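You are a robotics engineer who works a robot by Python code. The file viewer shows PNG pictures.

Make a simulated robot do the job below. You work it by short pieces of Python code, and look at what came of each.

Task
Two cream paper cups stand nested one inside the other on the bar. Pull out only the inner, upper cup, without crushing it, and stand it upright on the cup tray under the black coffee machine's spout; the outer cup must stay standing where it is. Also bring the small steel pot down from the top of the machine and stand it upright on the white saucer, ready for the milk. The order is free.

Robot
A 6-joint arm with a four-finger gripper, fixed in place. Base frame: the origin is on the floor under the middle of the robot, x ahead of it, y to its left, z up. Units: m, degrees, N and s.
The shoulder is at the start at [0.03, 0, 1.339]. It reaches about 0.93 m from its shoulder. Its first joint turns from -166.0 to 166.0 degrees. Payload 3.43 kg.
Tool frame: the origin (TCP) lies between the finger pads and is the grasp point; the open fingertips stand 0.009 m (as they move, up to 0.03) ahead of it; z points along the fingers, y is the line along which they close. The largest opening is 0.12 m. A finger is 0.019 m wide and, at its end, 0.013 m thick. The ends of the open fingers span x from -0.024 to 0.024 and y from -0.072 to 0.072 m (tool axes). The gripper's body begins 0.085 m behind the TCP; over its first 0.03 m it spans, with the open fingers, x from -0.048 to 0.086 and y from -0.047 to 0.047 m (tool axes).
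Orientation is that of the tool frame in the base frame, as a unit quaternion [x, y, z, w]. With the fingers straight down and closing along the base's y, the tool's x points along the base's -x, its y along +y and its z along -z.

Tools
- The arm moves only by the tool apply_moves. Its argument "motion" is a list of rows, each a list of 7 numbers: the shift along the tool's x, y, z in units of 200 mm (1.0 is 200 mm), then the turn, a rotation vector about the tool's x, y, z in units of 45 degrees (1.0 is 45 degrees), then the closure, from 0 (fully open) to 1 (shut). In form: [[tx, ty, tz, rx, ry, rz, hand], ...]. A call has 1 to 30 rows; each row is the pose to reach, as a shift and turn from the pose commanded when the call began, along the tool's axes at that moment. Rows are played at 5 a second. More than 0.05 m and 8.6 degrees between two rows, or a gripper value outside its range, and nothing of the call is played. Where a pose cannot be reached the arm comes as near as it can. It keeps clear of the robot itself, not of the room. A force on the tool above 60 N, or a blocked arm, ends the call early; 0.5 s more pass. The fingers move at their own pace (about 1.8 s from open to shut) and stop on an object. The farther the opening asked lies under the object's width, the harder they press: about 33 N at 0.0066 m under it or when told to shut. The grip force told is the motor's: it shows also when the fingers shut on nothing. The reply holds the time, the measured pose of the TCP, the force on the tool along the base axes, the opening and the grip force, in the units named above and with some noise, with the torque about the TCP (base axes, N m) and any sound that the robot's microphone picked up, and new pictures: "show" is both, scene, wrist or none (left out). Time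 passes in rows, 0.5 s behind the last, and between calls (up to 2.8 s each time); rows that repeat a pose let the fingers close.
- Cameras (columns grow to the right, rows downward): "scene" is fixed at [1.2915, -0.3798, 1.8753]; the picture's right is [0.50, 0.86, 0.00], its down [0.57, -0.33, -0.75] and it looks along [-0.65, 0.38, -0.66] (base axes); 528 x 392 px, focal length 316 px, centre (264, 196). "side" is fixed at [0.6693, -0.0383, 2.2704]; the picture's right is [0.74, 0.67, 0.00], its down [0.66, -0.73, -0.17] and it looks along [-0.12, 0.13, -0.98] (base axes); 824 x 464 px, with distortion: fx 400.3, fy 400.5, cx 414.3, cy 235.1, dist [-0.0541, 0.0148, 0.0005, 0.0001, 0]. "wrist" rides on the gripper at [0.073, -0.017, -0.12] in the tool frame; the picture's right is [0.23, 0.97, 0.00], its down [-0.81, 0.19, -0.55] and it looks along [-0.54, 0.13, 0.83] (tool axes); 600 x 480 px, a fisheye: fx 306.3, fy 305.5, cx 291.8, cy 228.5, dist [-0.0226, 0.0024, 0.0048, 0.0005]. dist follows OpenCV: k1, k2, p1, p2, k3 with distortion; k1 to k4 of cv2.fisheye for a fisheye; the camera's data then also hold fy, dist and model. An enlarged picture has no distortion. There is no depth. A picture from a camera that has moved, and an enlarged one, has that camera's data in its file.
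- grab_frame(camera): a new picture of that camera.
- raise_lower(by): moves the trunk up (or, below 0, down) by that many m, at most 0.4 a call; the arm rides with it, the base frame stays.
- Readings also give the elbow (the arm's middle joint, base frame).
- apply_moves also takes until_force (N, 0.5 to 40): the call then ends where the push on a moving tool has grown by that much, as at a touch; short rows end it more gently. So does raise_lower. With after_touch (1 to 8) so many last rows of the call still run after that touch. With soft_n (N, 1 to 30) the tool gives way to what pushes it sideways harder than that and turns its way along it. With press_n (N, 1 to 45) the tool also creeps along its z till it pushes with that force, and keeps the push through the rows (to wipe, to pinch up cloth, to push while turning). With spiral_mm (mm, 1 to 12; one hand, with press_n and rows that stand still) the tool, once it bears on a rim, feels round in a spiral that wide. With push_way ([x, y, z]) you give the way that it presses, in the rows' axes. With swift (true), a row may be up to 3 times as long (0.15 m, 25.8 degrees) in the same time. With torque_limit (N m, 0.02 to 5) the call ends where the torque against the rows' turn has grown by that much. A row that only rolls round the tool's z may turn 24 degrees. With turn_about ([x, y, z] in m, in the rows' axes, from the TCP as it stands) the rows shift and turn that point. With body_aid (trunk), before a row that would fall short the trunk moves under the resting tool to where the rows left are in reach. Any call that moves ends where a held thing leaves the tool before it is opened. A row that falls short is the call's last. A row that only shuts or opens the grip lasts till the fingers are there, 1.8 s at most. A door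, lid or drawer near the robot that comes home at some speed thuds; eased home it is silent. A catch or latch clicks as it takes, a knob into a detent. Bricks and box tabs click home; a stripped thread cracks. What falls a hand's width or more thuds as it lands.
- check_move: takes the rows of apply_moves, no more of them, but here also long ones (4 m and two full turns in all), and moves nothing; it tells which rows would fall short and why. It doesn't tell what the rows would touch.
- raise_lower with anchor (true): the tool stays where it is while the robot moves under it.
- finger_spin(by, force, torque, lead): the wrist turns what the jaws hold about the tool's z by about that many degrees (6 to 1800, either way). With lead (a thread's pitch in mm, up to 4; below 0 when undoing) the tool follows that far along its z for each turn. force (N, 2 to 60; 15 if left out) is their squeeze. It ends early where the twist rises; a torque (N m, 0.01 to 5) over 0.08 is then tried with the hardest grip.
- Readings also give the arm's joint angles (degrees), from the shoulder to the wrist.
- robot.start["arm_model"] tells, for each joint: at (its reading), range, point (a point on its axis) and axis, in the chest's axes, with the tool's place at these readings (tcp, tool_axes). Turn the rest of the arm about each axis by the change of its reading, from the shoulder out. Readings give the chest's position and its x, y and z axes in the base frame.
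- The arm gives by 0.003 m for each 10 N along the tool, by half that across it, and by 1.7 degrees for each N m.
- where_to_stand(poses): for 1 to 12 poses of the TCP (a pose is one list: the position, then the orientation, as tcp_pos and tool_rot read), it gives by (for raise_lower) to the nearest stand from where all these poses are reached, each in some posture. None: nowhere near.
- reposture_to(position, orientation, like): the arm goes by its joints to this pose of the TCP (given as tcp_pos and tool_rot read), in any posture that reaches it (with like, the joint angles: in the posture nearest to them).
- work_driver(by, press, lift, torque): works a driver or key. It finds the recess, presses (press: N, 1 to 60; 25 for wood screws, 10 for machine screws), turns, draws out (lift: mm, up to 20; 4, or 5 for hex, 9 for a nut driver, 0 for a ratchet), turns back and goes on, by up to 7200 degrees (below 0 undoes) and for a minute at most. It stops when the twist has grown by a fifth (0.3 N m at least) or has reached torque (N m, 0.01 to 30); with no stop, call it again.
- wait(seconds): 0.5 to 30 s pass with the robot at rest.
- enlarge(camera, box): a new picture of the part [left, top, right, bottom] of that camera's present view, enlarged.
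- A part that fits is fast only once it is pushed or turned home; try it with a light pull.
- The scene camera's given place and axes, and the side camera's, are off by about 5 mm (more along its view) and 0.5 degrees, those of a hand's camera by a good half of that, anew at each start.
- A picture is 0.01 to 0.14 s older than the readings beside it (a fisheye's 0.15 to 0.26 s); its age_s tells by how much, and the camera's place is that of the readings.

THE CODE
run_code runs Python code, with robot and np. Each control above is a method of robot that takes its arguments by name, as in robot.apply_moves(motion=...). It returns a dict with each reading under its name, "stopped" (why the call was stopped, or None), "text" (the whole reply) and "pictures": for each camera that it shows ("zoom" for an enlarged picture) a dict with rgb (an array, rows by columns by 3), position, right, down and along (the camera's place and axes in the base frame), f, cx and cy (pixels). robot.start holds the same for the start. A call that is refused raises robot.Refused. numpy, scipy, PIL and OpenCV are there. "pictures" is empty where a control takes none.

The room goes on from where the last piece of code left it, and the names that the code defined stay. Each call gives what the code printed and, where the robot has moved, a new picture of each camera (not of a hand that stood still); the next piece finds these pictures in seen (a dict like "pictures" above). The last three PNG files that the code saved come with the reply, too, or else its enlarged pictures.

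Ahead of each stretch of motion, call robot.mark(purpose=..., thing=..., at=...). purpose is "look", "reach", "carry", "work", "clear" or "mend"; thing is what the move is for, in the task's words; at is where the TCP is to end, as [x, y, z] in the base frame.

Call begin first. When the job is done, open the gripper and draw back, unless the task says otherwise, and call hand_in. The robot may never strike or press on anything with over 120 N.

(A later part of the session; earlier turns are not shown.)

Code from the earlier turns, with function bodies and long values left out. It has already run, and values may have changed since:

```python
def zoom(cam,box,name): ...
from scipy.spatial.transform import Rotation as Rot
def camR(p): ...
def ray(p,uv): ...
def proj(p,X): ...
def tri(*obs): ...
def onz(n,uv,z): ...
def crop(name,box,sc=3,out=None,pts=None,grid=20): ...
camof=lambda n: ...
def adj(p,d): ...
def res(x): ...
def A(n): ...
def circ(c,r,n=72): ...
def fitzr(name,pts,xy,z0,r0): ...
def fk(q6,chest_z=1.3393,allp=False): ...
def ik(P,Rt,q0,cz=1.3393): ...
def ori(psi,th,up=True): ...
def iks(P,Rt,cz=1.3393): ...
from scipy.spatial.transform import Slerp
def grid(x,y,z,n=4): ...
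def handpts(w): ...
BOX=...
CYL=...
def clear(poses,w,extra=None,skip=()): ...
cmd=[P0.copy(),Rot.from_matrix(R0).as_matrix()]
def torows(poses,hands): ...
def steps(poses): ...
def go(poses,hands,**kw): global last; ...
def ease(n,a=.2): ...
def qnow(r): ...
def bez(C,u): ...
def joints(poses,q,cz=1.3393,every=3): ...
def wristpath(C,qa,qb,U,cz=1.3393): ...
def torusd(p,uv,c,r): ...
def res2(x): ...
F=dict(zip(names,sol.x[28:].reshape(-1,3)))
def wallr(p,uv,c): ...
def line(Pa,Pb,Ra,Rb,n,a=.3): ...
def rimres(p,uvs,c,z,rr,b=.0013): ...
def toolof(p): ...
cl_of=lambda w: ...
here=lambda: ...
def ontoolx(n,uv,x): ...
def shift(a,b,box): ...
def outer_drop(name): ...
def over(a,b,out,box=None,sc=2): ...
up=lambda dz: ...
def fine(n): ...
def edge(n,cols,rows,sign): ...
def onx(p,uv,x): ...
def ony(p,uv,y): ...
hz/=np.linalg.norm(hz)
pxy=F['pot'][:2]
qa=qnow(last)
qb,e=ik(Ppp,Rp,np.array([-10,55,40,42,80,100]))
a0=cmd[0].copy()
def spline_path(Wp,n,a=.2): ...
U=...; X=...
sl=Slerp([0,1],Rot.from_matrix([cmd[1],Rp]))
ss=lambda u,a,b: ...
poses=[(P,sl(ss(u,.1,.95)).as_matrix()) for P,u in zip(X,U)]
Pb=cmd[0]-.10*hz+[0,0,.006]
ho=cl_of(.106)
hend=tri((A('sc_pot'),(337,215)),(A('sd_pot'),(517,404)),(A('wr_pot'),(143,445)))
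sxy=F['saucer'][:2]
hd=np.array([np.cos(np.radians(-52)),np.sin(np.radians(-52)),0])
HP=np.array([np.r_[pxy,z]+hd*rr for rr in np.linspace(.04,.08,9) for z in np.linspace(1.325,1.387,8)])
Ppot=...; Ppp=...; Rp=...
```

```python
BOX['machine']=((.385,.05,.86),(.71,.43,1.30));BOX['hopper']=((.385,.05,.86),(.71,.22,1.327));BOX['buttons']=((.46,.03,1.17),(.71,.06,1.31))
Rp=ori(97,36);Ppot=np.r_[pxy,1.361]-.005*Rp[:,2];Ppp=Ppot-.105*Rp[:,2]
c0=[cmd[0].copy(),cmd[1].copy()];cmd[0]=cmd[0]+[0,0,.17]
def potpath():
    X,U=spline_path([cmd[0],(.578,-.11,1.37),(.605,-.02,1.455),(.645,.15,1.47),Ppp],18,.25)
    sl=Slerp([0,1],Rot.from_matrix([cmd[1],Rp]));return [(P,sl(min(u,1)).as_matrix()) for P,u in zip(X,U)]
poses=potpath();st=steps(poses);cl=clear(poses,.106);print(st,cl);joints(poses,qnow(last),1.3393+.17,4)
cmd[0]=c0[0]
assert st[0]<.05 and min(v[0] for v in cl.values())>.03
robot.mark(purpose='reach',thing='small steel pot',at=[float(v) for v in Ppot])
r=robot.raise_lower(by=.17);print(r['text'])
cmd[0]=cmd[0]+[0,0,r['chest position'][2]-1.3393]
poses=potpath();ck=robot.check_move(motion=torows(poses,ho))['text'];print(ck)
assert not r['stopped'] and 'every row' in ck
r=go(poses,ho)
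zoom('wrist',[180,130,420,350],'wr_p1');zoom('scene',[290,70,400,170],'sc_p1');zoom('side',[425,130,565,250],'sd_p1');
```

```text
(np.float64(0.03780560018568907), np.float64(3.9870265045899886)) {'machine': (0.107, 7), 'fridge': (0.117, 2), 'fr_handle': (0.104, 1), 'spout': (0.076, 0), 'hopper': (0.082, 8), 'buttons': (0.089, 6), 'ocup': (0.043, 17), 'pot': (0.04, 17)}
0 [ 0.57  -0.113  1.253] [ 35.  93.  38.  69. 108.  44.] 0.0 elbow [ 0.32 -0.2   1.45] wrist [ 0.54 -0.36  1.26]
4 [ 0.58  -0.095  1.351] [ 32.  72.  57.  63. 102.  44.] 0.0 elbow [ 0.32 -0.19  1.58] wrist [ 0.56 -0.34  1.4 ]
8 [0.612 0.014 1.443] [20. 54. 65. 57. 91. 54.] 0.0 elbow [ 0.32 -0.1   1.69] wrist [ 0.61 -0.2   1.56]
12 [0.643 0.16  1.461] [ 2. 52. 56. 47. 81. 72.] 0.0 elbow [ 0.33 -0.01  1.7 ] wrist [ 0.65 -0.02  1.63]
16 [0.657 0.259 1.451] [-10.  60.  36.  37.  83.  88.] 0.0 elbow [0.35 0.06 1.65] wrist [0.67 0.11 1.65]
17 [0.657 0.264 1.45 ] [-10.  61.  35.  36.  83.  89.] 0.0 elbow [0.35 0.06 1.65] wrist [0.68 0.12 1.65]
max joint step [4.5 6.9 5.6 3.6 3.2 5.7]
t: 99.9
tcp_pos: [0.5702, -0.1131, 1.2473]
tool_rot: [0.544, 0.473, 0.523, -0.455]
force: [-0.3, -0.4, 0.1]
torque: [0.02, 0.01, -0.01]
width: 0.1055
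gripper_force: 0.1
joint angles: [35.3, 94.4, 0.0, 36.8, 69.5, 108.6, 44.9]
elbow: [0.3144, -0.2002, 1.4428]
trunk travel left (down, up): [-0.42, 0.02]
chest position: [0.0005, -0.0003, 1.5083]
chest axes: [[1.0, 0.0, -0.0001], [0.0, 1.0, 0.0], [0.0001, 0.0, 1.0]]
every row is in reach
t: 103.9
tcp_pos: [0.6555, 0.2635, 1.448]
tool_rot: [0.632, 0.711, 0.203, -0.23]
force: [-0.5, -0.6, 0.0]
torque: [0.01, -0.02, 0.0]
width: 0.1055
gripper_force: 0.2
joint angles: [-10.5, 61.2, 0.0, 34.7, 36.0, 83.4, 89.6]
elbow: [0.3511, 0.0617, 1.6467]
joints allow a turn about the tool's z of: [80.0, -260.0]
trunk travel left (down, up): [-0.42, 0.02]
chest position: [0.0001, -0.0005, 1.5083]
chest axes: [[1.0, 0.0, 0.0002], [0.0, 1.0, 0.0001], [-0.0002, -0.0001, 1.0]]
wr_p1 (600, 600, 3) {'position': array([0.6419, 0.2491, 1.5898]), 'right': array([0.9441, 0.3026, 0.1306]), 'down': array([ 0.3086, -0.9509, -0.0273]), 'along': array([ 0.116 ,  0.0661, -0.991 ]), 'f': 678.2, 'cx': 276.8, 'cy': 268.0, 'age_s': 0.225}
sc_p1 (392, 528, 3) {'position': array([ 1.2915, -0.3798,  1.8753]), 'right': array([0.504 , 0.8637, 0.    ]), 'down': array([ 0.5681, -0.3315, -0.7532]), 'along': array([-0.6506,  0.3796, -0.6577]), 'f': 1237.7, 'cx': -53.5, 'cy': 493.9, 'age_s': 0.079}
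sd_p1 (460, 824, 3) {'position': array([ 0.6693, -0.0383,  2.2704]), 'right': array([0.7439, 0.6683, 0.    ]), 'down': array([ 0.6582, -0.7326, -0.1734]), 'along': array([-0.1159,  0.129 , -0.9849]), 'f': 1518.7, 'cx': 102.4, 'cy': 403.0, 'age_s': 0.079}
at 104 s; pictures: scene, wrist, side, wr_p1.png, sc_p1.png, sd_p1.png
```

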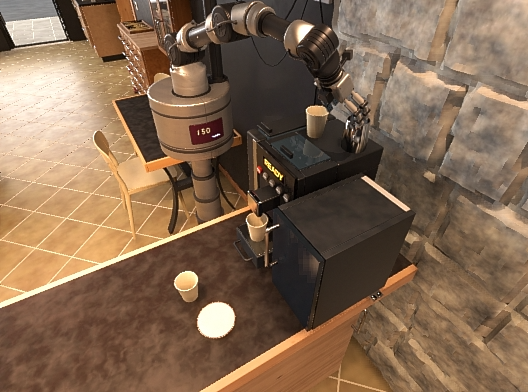

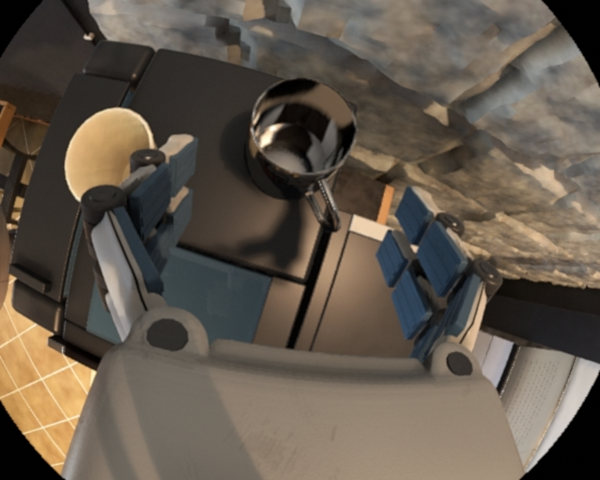

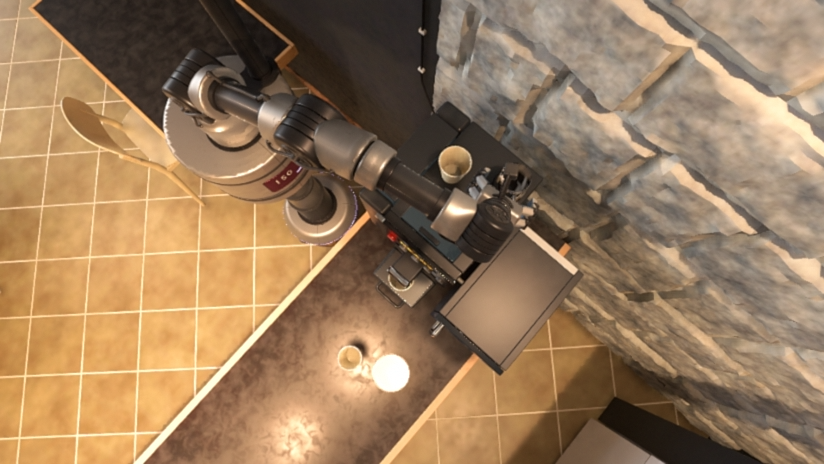

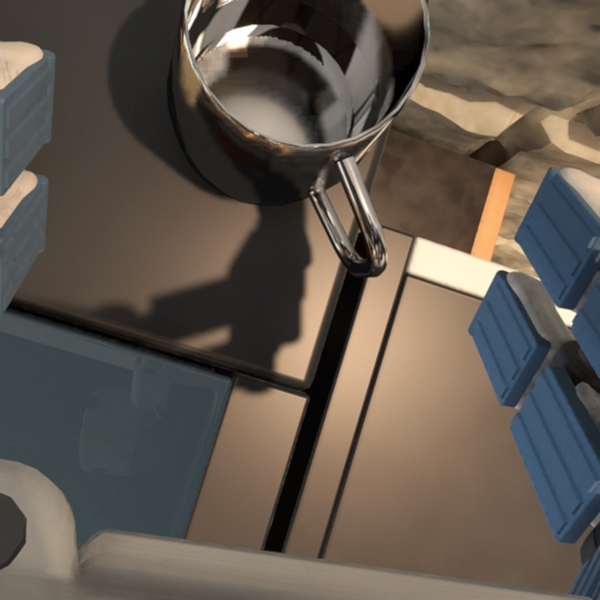

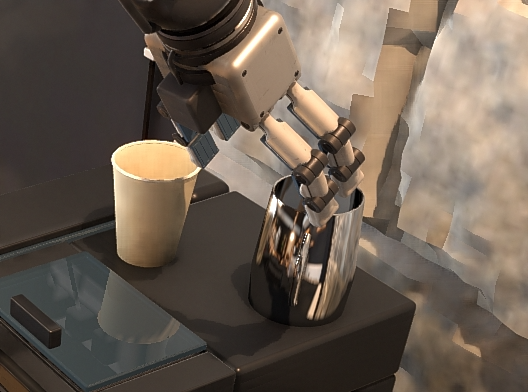

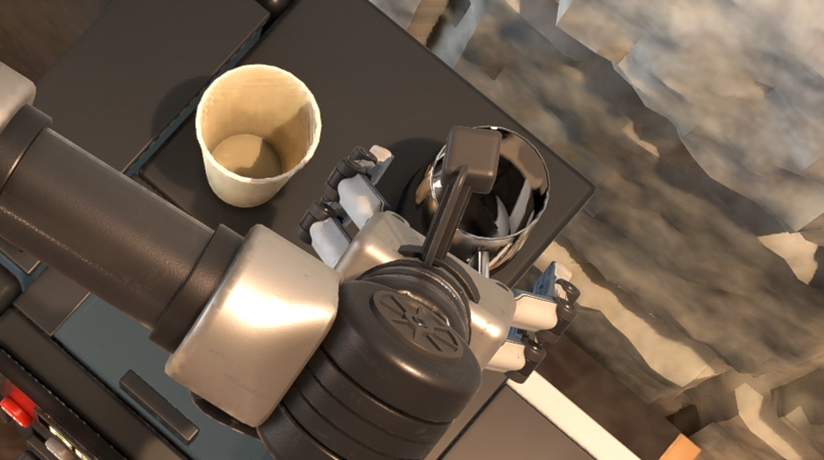

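```python
zoom('wrist',[225,65,385,240],'wr_p2')
pts=np.vstack([circ([*pxy,1.399],.036),circ([*pxy,1.298],.04)])
crop('wr_p2',(0,0,600,600),2,'wr_p2.png',proj(A('wr_p2'),pts),50)
he=onz(A('wr_p1'),(377,268),1.38);hr=onz(A('wr_p1'),(346,160),1.384);print(he,hr,(np.array([he,hr])-Ppot)@Rp)
print(cmd[0],last['tcp_pos'])
```

```text
wr_p2 (600, 600, 3) {'position': array([0.6419, 0.2491, 1.5898]), 'right': array([0.9441, 0.3026, 0.1306]), 'down': array([ 0.3086, -0.9509, -0.0273]), 'along': array([ 0.116 ,  0.0661, -0.991 ]), 'f': 908.6, 'cx': 252.1, 'cy': 564.5, 'age_s': 0.225}
[0.6951 0.2706 1.38  ] [0.6744 0.2993 1.384 ] [[-0.0393  0.0383 -0.047 ]
 [-0.0118  0.0212 -0.032 ]]
[0.6574 0.2636 1.45  ] [0.6555, 0.2635, 1.448]
at 104 s; pictures: wr_p2.png
```

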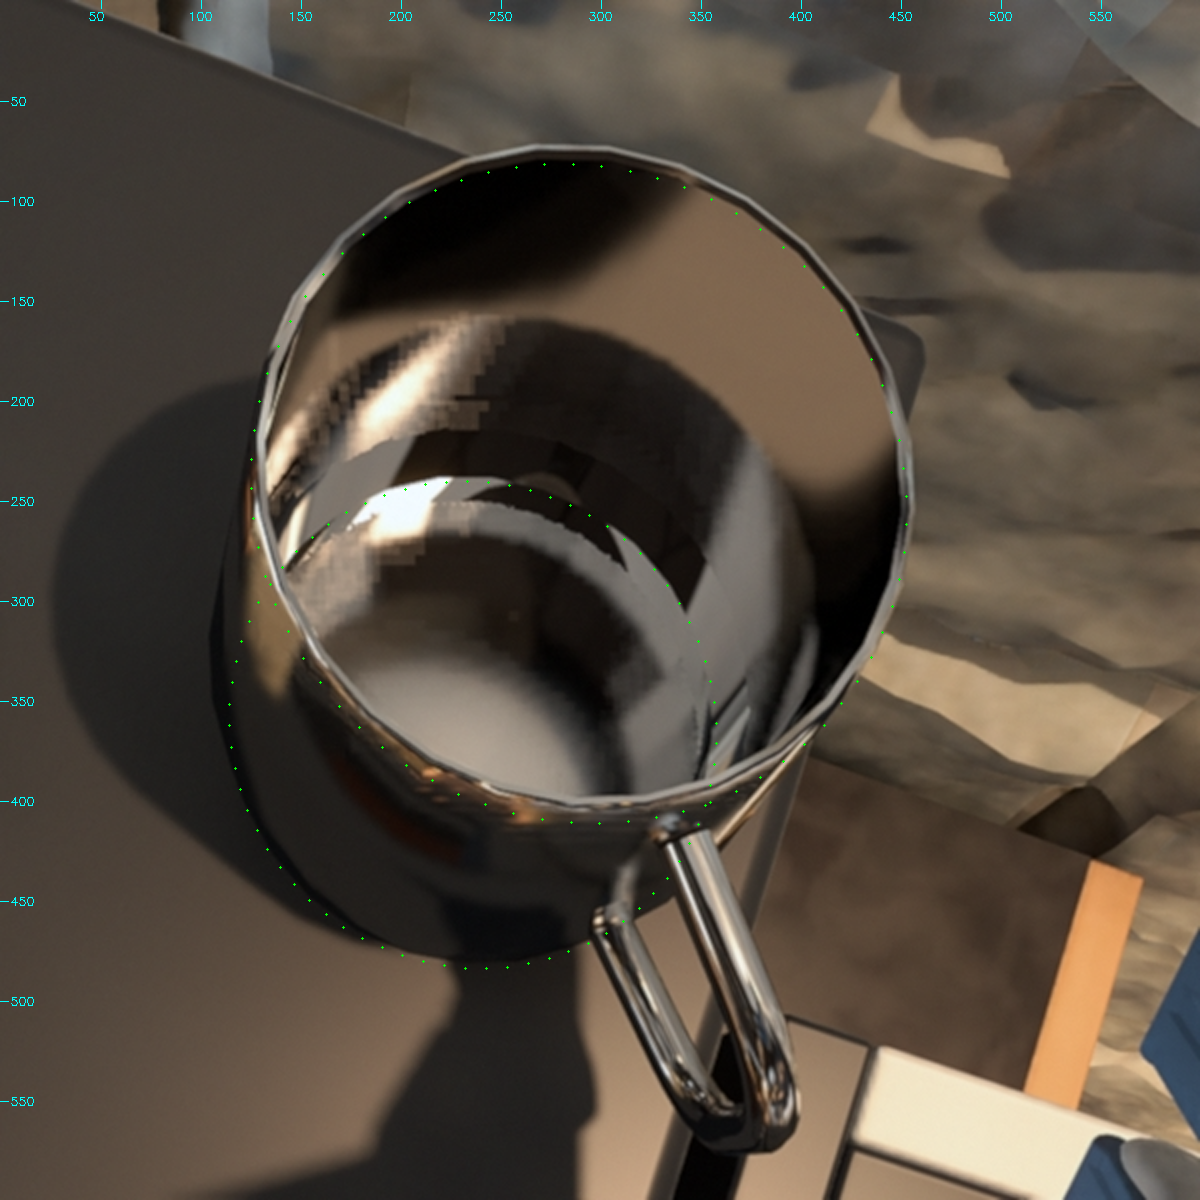

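```python
pxy=pxy+[0,.0012]
Ppot=np.r_[pxy,1.361]-.005*Rp[:,2]+[.001,0,.001]
robot.mark(purpose='reach',thing='small steel pot',at=[float(v) for v in Ppot])
ps=line(cmd[0],Ppot,Rp,Rp,8,.35);hp=cl_of(.068)
r=go(ps+[ps[-1]],[ho]*8+[hp])
zoom('wrist',[150,80,450,400],'wr_p3');zoom('scene',[300,80,395,165],'sc_p3');
```

```text
t: 106.8
tcp_pos: [0.6518, 0.3271, 1.3678]
tool_rot: [0.632, 0.711, 0.203, -0.232]
force: [-0.6, -0.7, 0.5]
torque: [0.0, 0.08, 0.0]
width: 0.0789
gripper_force: 32.8
joint angles: [-15.9, 67.0, 0.0, 37.3, 37.2, 73.5, 88.9]
elbow: [0.3563, 0.0925, 1.6121]
joints allow a turn about the tool's z of: [80.0, -260.0]
trunk travel left (down, up): [-0.42, 0.02]
chest position: [0.0004, -0.0003, 1.5084]
chest axes: [[1.0, 0.0, 0.0], [0.0, 1.0, 0.0], [0.0, 0.0, 1.0]]
wr_p3 (600, 600, 3) {'position': array([0.6358, 0.3123, 1.5074]), 'right': array([0.9448, 0.3009, 0.1298]), 'down': array([ 0.3071, -0.9512, -0.0301]), 'along': array([ 0.1145,  0.0683, -0.991 ]), 'f': 456.9, 'cx': 280.8, 'cy': 272.6, 'age_s': 0.229}
sc_p3 (392, 528, 3) {'position': array([ 1.2915, -0.3798,  1.8753]), 'right': array([0.504 , 0.8637, 0.    ]), 'down': array([ 0.5681, -0.3315, -0.7532]), 'along': array([-0.6506,  0.3796, -0.6577]), 'f': 1456.1, 'cx': -121.1, 'cy': 535.0, 'age_s': 0.083}
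at 107 s; pictures: scene, wrist, side, wr_p3.png, sc_p3.png
```

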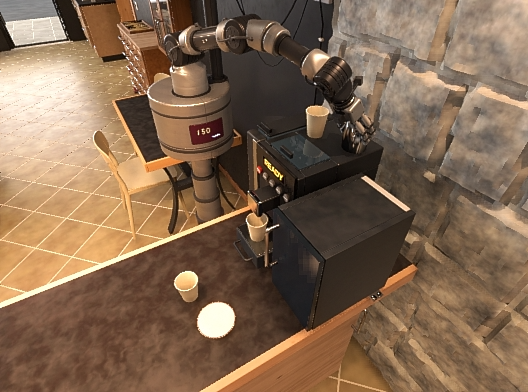

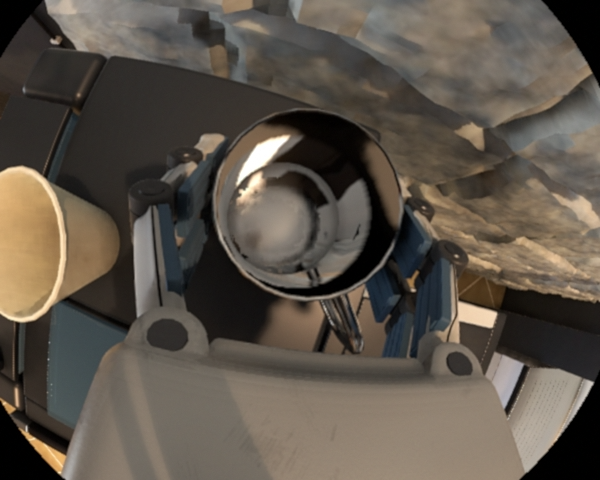

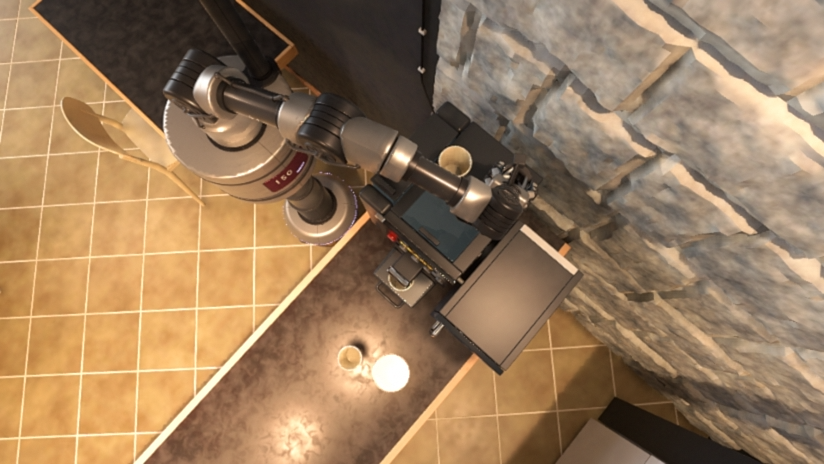

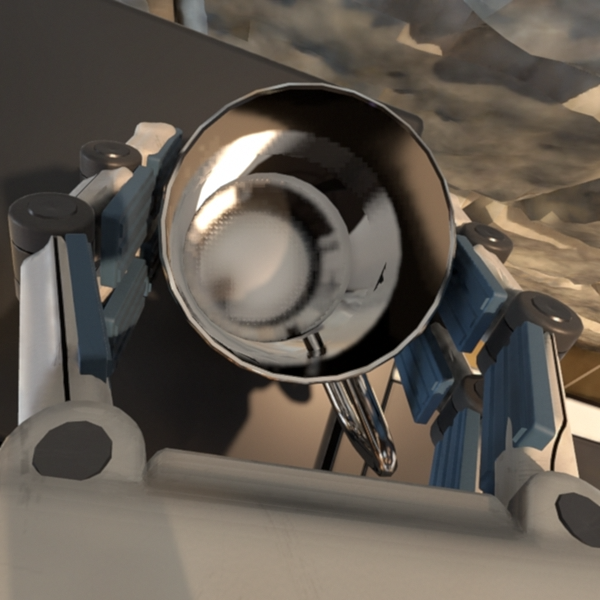

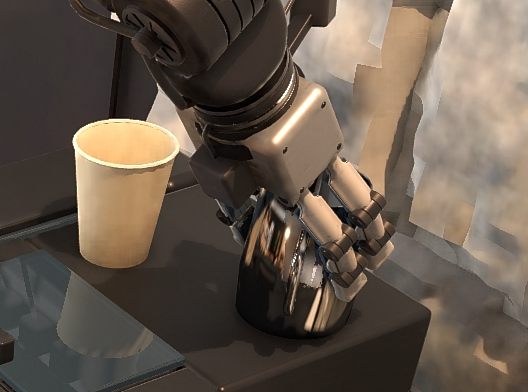

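```python
Pr=np.array(last['tcp_pos'])
potW=np.vstack([circ([*pxy,z],.042,16) for z in(1.298,1.33,1.365,1.399)]+[HP[::3]]);potT=(potW-Pr)@Rp
baseT=Rp.T@(np.r_[pxy+[.001,0],1.298]-Pr)
CYL.pop('pot',None)
Rs=ori(8,36);Psa=np.r_[sxy,.886]-Rs@baseT;print(baseT,Psa)
Pab=Psa+[0,0,.035+.27];a0=cmd[0].copy()
X,U=spline_path([a0,a0+[0,-.005,.06],(.665,.22,1.455),(.70,0,1.44),(.75,-.22,1.37),Pab],28,.25)
sl=Slerp([0,1],Rot.from_matrix([Rp,Rs]))
poses=[(P,sl(ss(u,.12,1)).as_matrix()) for P,u in zip(X,U)]
st=steps(poses);cl=clear(poses[5:],.079,potT);print(st,cl,clear(poses[:5],.079,potT));joints(poses,qnow(last),1.5084,3)
ck=robot.check_move(motion=torows(poses,hp))['text'];print(ck)
assert 'every row' in ck and min(v[0] for v in cl.values())>.03 and st[1]<8.6
robot.mark(purpose='carry',thing='small steel pot to the white saucer',at=[float(v) for v in Psa])
r=go(poses,hp)
zoom('wrist',[150,80,450,400],'wr_p4');
```

```text
[-0.0394 -0.0011  0.0576] [ 0.7547 -0.2621  0.9558]
(np.float64(0.03341459845266788), np.float64(7.212101229589405)) {'machine': (0.059, 9), 'fridge': (0.089, 12), 'fr_handle': (0.081, 14), 'hopper': (0.034, 9), 'buttons': (0.046, 9), 'ocup': (0.047, 0)} {'machine': (0.0, 0), 'fridge': (0.067, 0), 'hopper': (0.046, 4), 'ocup': (0.033, 2)}
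0 [0.651 0.326 1.368] [-16.  66.  38.  37.  73.  88.] 0.0 elbow [0.36 0.09 1.62] wrist [0.67 0.18 1.57]
3 [0.652 0.315 1.402] [-15.  64.  37.  37.  77.  90.] 0.0 elbow [0.35 0.09 1.63] wrist [0.67 0.17 1.6 ]
6 [0.661 0.249 1.44 ] [-9. 61. 37. 36. 82. 88.] 0.0 elbow [0.35 0.05 1.65] wrist [0.68 0.1  1.64]
9 [0.676 0.15  1.447] [-0. 55. 48. 37. 78. 86.] 0.0 elbow [0.34 0.   1.68] wrist [0.67 0.   1.65]
12 [0.693 0.052 1.438] [ 8. 50. 59. 38. 67. 90.] 0.0 elbow [ 0.32 -0.04  1.71] wrist [ 0.64 -0.08  1.64]
15 [ 0.712 -0.045  1.419] [15. 48. 65. 39. 55. 98.] 0.0 elbow [ 0.31 -0.07  1.72] wrist [ 0.61 -0.15  1.62]
18 [ 0.731 -0.138  1.387] [ 20.  51.  66.  38.  44. 110.] 0.0 elbow [ 0.31 -0.1   1.7 ] wrist [ 0.6  -0.2   1.59]
21 [ 0.747 -0.216  1.333] [ 23.  59.  60.  36.  36. 119.] 0.0 elbow [ 0.33 -0.13  1.66] wrist [ 0.61 -0.25  1.53]
24 [ 0.754 -0.253  1.28 ] [ 25.  67.  53.  36.  34. 121.] 0.0 elbow [ 0.34 -0.15  1.61] wrist [ 0.61 -0.27  1.48]
27 [ 0.755 -0.262  1.261] [ 26.  70.  50.  36.  34. 120.] 0.0 elbow [ 0.34 -0.15  1.59] wrist [ 0.61 -0.28  1.46]
max joint step [2.9 3.1 4.1 0.9 4.2 4. ]
every row is in reach
t: 112.9
tcp_pos: [0.755, -0.2619, 1.2603]
tool_rot: [0.949, 0.068, 0.308, -0.019]
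force: [-0.5, 0.4, -1.8]
torque: [0.02, 0.0, -0.02]
width: 0.0789
gripper_force: 33.4
joint angles: [25.9, 69.8, 0.0, 50.8, 35.9, 33.6, 120.2]
elbow: [0.3364, -0.1481, 1.5929]
joints allow a turn about the tool's z of: [50.0, -290.0]
trunk travel left (down, up): [-0.42, 0.02]
chest position: [0.0006, -0.0005, 1.5084]
chest axes: [[1.0, 0.0, -0.0001], [0.0, 1.0, 0.0001], [0.0001, -0.0001, 1.0]]
wr_p4 (600, 600, 3) {'position': array([ 0.7406, -0.2463,  1.4005]), 'right': array([ 0.3213, -0.9366,  0.1399]), 'down': array([-0.9443, -0.3281, -0.0272]), 'along': array([ 0.0714, -0.1233, -0.9898]), 'f': 456.9, 'cx': 280.8, 'cy': 272.6, 'age_s': 0.21}
at 113 s; pictures: scene, wrist, side, wr_p4.png
```

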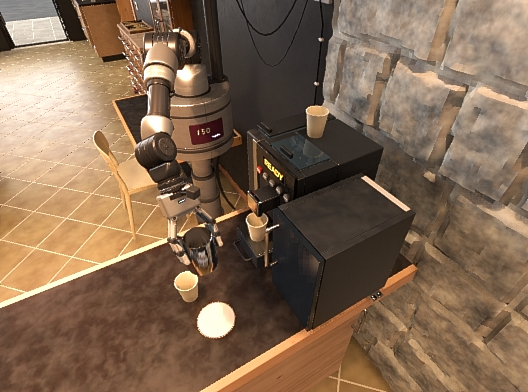

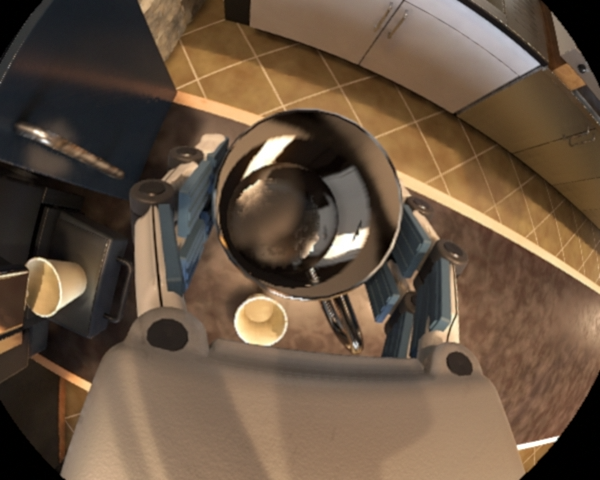

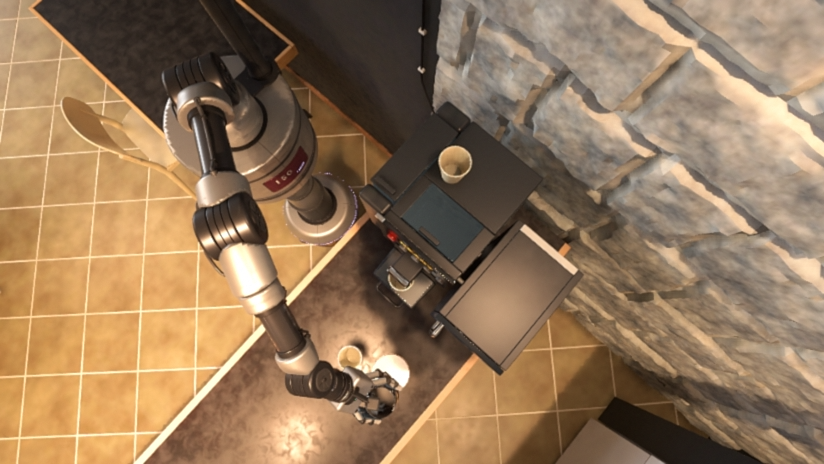

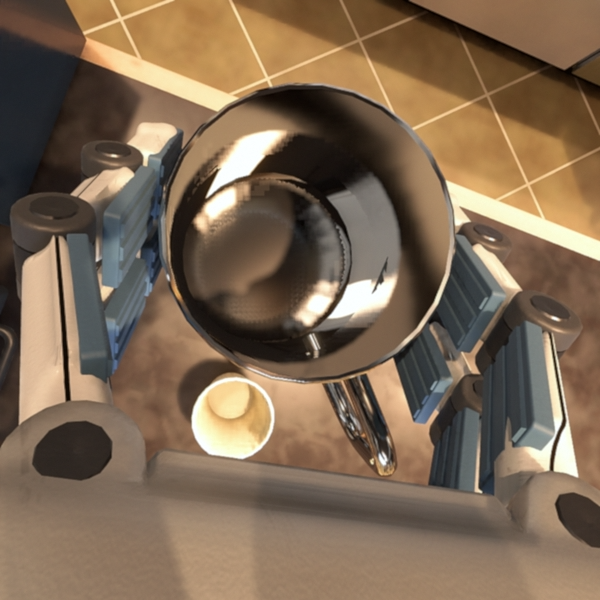

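```python
print(clear([(Psa,Rs)],.106,potT))
cz=last['chest position'][2]
r=robot.raise_lower(by=-.275);print(r['text']);cmd[0]=cmd[0]+[0,0,r['chest position'][2]-cz]
zoom('scene',[155,245,255,345],'sc_s1');zoom('side',[320,320,435,410],'sd_s1');
```

```text
{'bar': (0.006, 0), 'fr_handle': (0.098, 0), 'tray': (0.136, 0), 'outer': (0.028, 0)}
t: 116.5
tcp_pos: [0.7539, -0.2623, 0.9852]
tool_rot: [0.949, 0.068, 0.309, -0.019]
force: [0.0, 0.1, -1.9]
torque: [-0.01, -0.02, -0.01]
width: 0.0789
gripper_force: 32.7
joint angles: [25.9, 69.9, 0.0, 50.5, 35.8, 33.7, 120.3]
elbow: [0.3374, -0.1503, 1.3215]
trunk travel left (down, up): [-0.145, 0.295]
chest position: [-0.0002, 0.0002, 1.2337]
chest axes: [[1.0, 0.0, -0.0002], [0.0, 1.0, 0.0001], [0.0002, -0.0001, 1.0]]
sc_s1 (392, 528, 3) {'position': array([ 1.2915, -0.3798,  1.8753]), 'right': array([0.504 , 0.8637, 0.    ]), 'down': array([ 0.5681, -0.3315, -0.7532]), 'along': array([-0.6506,  0.3796, -0.6577]), 'f': 1237.7, 'cx': 495.3, 'cy': -192.1, 'age_s': 0.086}
sd_s1 (460, 824, 3) {'position': array([ 0.6693, -0.0383,  2.2704]), 'right': array([0.7439, 0.6683, 0.    ]), 'down': array([ 0.6582, -0.7326, -0.1734]), 'along': array([-0.1159,  0.129 , -0.9849]), 'f': 2003.9, 'cx': 598.7, 'cy': -425.8, 'age_s': 0.086}
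at 117 s; pictures: scene, wrist, side, sc_s1.png, sd_s1.png
```

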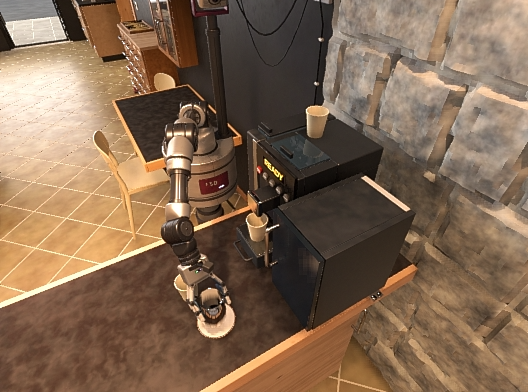

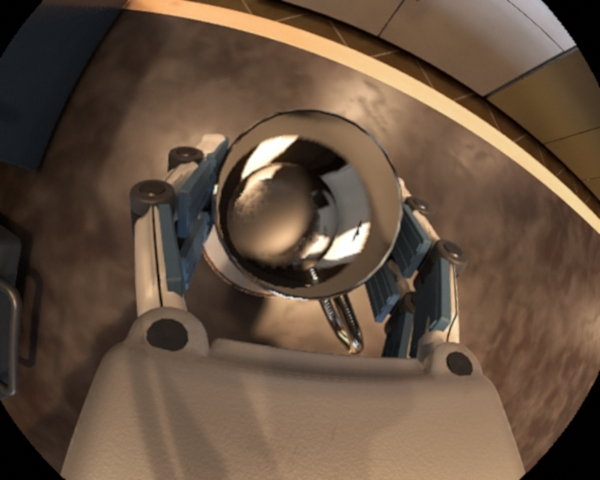

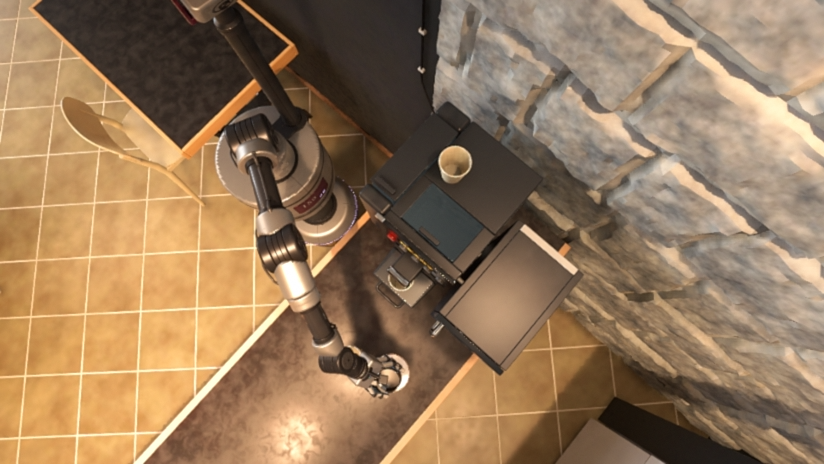

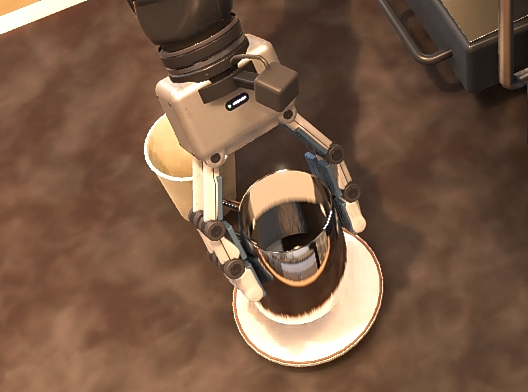

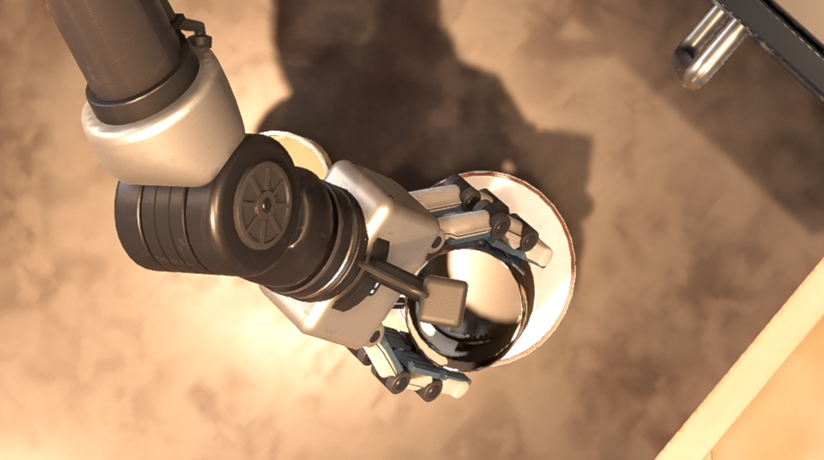

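```python
pr=tri((A('sc_s1'),(286.5,211)),(A('sd_s1'),(470,307)));print('pot rim',pr,sxy)
dxy=np.clip(sxy-pr[0][:2],-.004,.004)
a0=cmd[0].copy();dz=[.005,.010,.015,.019,.022,.0245,.0265]+list(np.arange(.028,.0385,.001))
poses=[(a0+np.r_[dxy*min(1,(i+1)/4),-d],Rs) for i,d in enumerate(dz)]
robot.mark(purpose='carry',thing='small steel pot to the white saucer',at=[float(v) for v in np.r_[a0[:2]+dxy,Psa[2]]])
r=go(poses,hp,until_force=3)
zoom('scene',[155,245,255,345],'sc_s2');
```

```text
pot rim (array([ 0.7573, -0.2625,  1.0174]), array([0.0016, 0.0016])) [ 0.7566 -0.2608]
t: 119.7
tcp_pos: [0.7535, -0.2608, 0.9556]
tool_rot: [0.949, 0.067, 0.308, -0.018]
force: [1.4, 0.6, -1.0]
torque: [-0.05, 0.01, 0.02]
width: 0.0789
gripper_force: 32.9
joint angles: [25.8, 73.3, 0.0, 49.3, 37.6, 31.9, 118.1]
elbow: [0.3458, -0.1538, 1.3022]
joints allow a turn about the tool's z of: [50.0, -290.0]
trunk travel left (down, up): [-0.146, 0.294]
chest position: [0.0001, 0.0001, 1.2338]
chest axes: [[1.0, 0.0, 0.0], [0.0, 1.0, 0.0], [0.0, 0.0, 1.0]]
stopped in row 13: the force on the tool changed by as much as was asked; the commanded pose now lies on the row's line, as far along as the tool got
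sc_s2 (392, 528, 3) {'position': array([ 1.2915, -0.3798,  1.8753]), 'right': array([0.504 , 0.8637, 0.    ]), 'down': array([ 0.5681, -0.3315, -0.7532]), 'along': array([-0.6506,  0.3796, -0.6577]), 'f': 1237.7, 'cx': 495.3, 'cy': -192.1, 'age_s': 0.066}
at 120 s; pictures: scene, wrist, side, sc_s2.png
```

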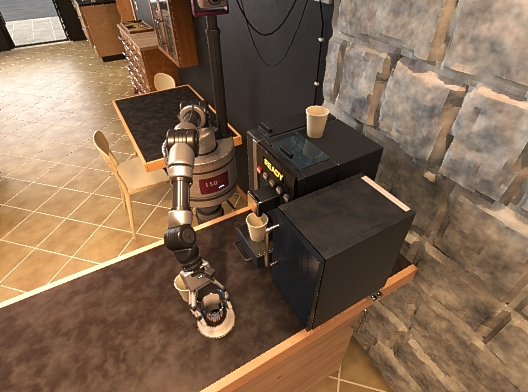

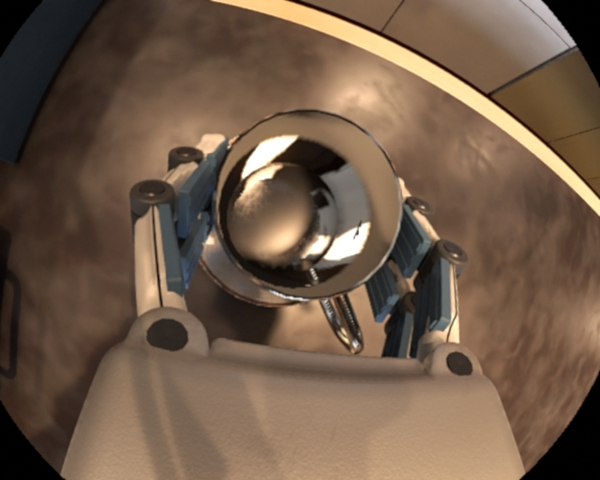

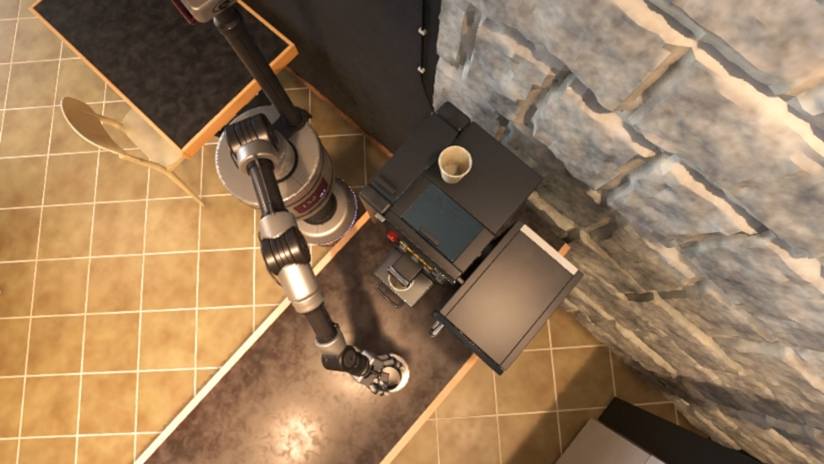

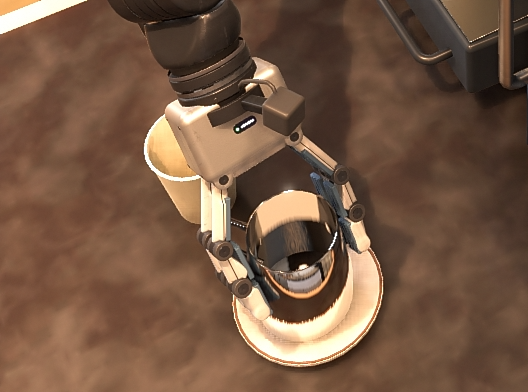

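```python
a0=cmd[0].copy();zt=cmd[1][:,2];Pe=a0-.15*zt+[0,0,.07]
poses=[here()]+[(bez([a0,a0-.11*zt,Pe],u),cmd[1].copy()) for u in ease(10,.35)]
cl=clear(poses,.11);print(cl,steps(poses));assert cl['outer'][0]>.02
robot.mark(purpose='clear',thing='small steel pot on the saucer',at=[float(v) for v in Pe])
r=go(poses,cl_of(.11))
zoom('scene',[155,250,245,345],'sc_f1');zoom('scene',[210,180,305,280],'sc_f2');zoom('scene',[295,90,385,170],'sc_f3')
print('spare cup shift px',shift('sc_pot','sc_f3',(90,70,220,245)),'placed cup',shift('sc_t5','sc_f2',(215,150,290,245)))
```

```text
{'bar': (0.038, 0), 'fr_handle': (0.095, 2), 'tray': (0.133, 3), 'outer': (0.027, 0)} (np.float64(0.032554217967690306), np.float64(0.0))
t: 122.9
tcp_pos: [0.6659, -0.2733, 1.1466]
tool_rot: [0.949, 0.066, 0.306, -0.02]
force: [0.2, 0.3, 0.1]
torque: [0.0, 0.04, 0.0]
width: 0.1104
gripper_force: 0.0
joint angles: [30.7, 42.8, 0.0, 75.3, 36.0, 38.2, 117.2]
elbow: [0.2605, -0.1364, 1.4687]
joints allow a turn about the tool's z of: [50.0, -290.0]
trunk travel left (down, up): [-0.146, 0.294]
chest position: [-0.0, 0.0001, 1.2337]
chest axes: [[1.0, 0.0, 0.0001], [0.0, 1.0, 0.0], [-0.0001, 0.0, 1.0]]
sc_f1 (392, 528, 3) {'position': array([ 1.2915, -0.3798,  1.8753]), 'right': array([0.504 , 0.8637, 0.    ]), 'down': array([ 0.5681, -0.3315, -0.7532]), 'along': array([-0.6506,  0.3796, -0.6577]), 'f': 1302.8, 'cx': 528.1, 'cy': -222.8, 'age_s': 0.056}
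sc_f2 (392, 528, 3) {'position': array([ 1.2915, -0.3798,  1.8753]), 'right': array([0.504 , 0.8637, 0.    ]), 'down': array([ 0.5681, -0.3315, -0.7532]), 'along': array([-0.6506,  0.3796, -0.6577]), 'f': 1237.7, 'cx': 289.5, 'cy': 62.7, 'age_s': 0.056}
sc_f3 (392, 528, 3) {'position': array([ 1.2915, -0.3798,  1.8753]), 'right': array([0.504 , 0.8637, 0.    ]), 'down': array([ 0.5681, -0.3315, -0.7532]), 'along': array([-0.6506,  0.3796, -0.6577]), 'f': 1547.1, 'cx': -108.4, 'cy': 519.4, 'age_s': 0.056}
spare cup shift px [0.05 0.03] placed cup [-0.05 -0.04]
at 123 s; pictures: scene, wrist, side, sc_f1.png, sc_f2.png, sc_f3.png
```

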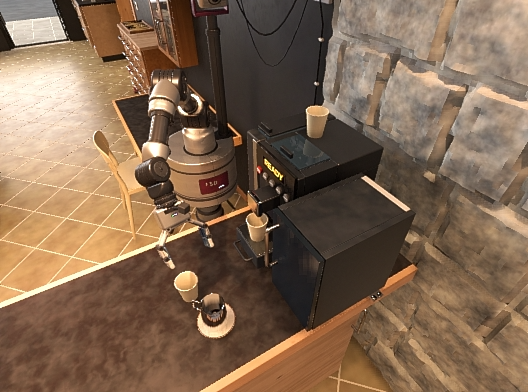

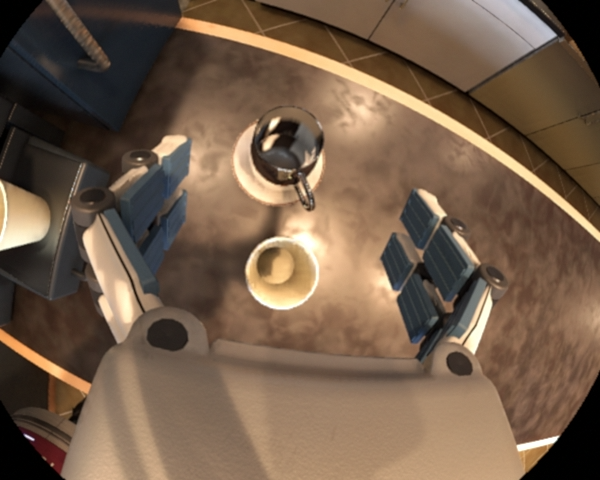

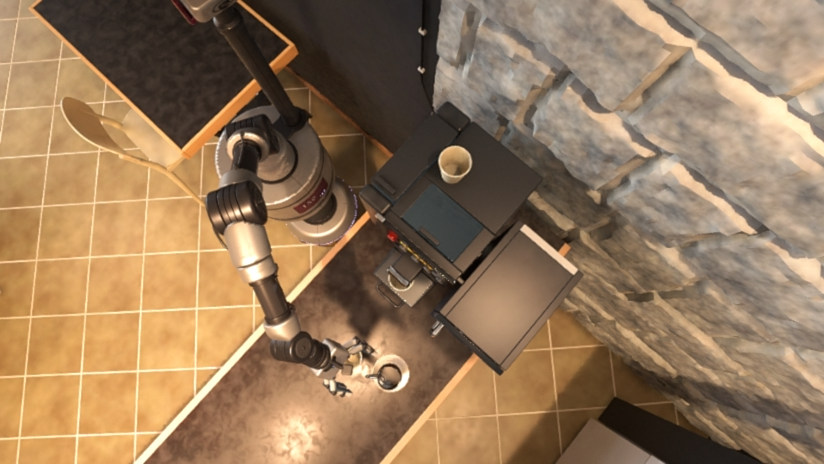

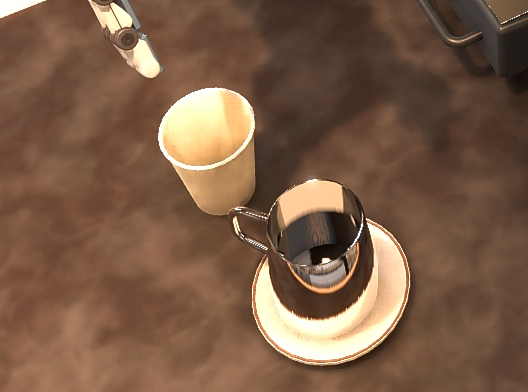

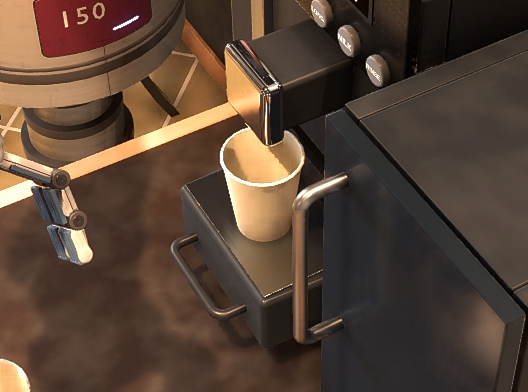

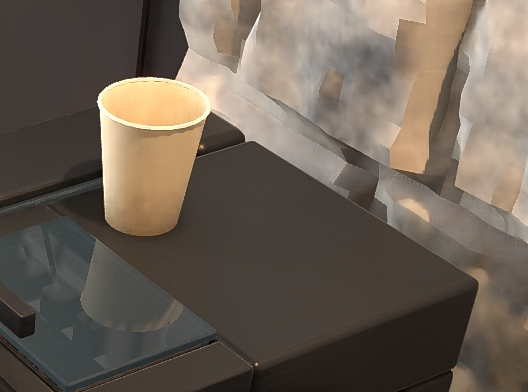

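Request:
hand_in()

```text
Handed in.
```

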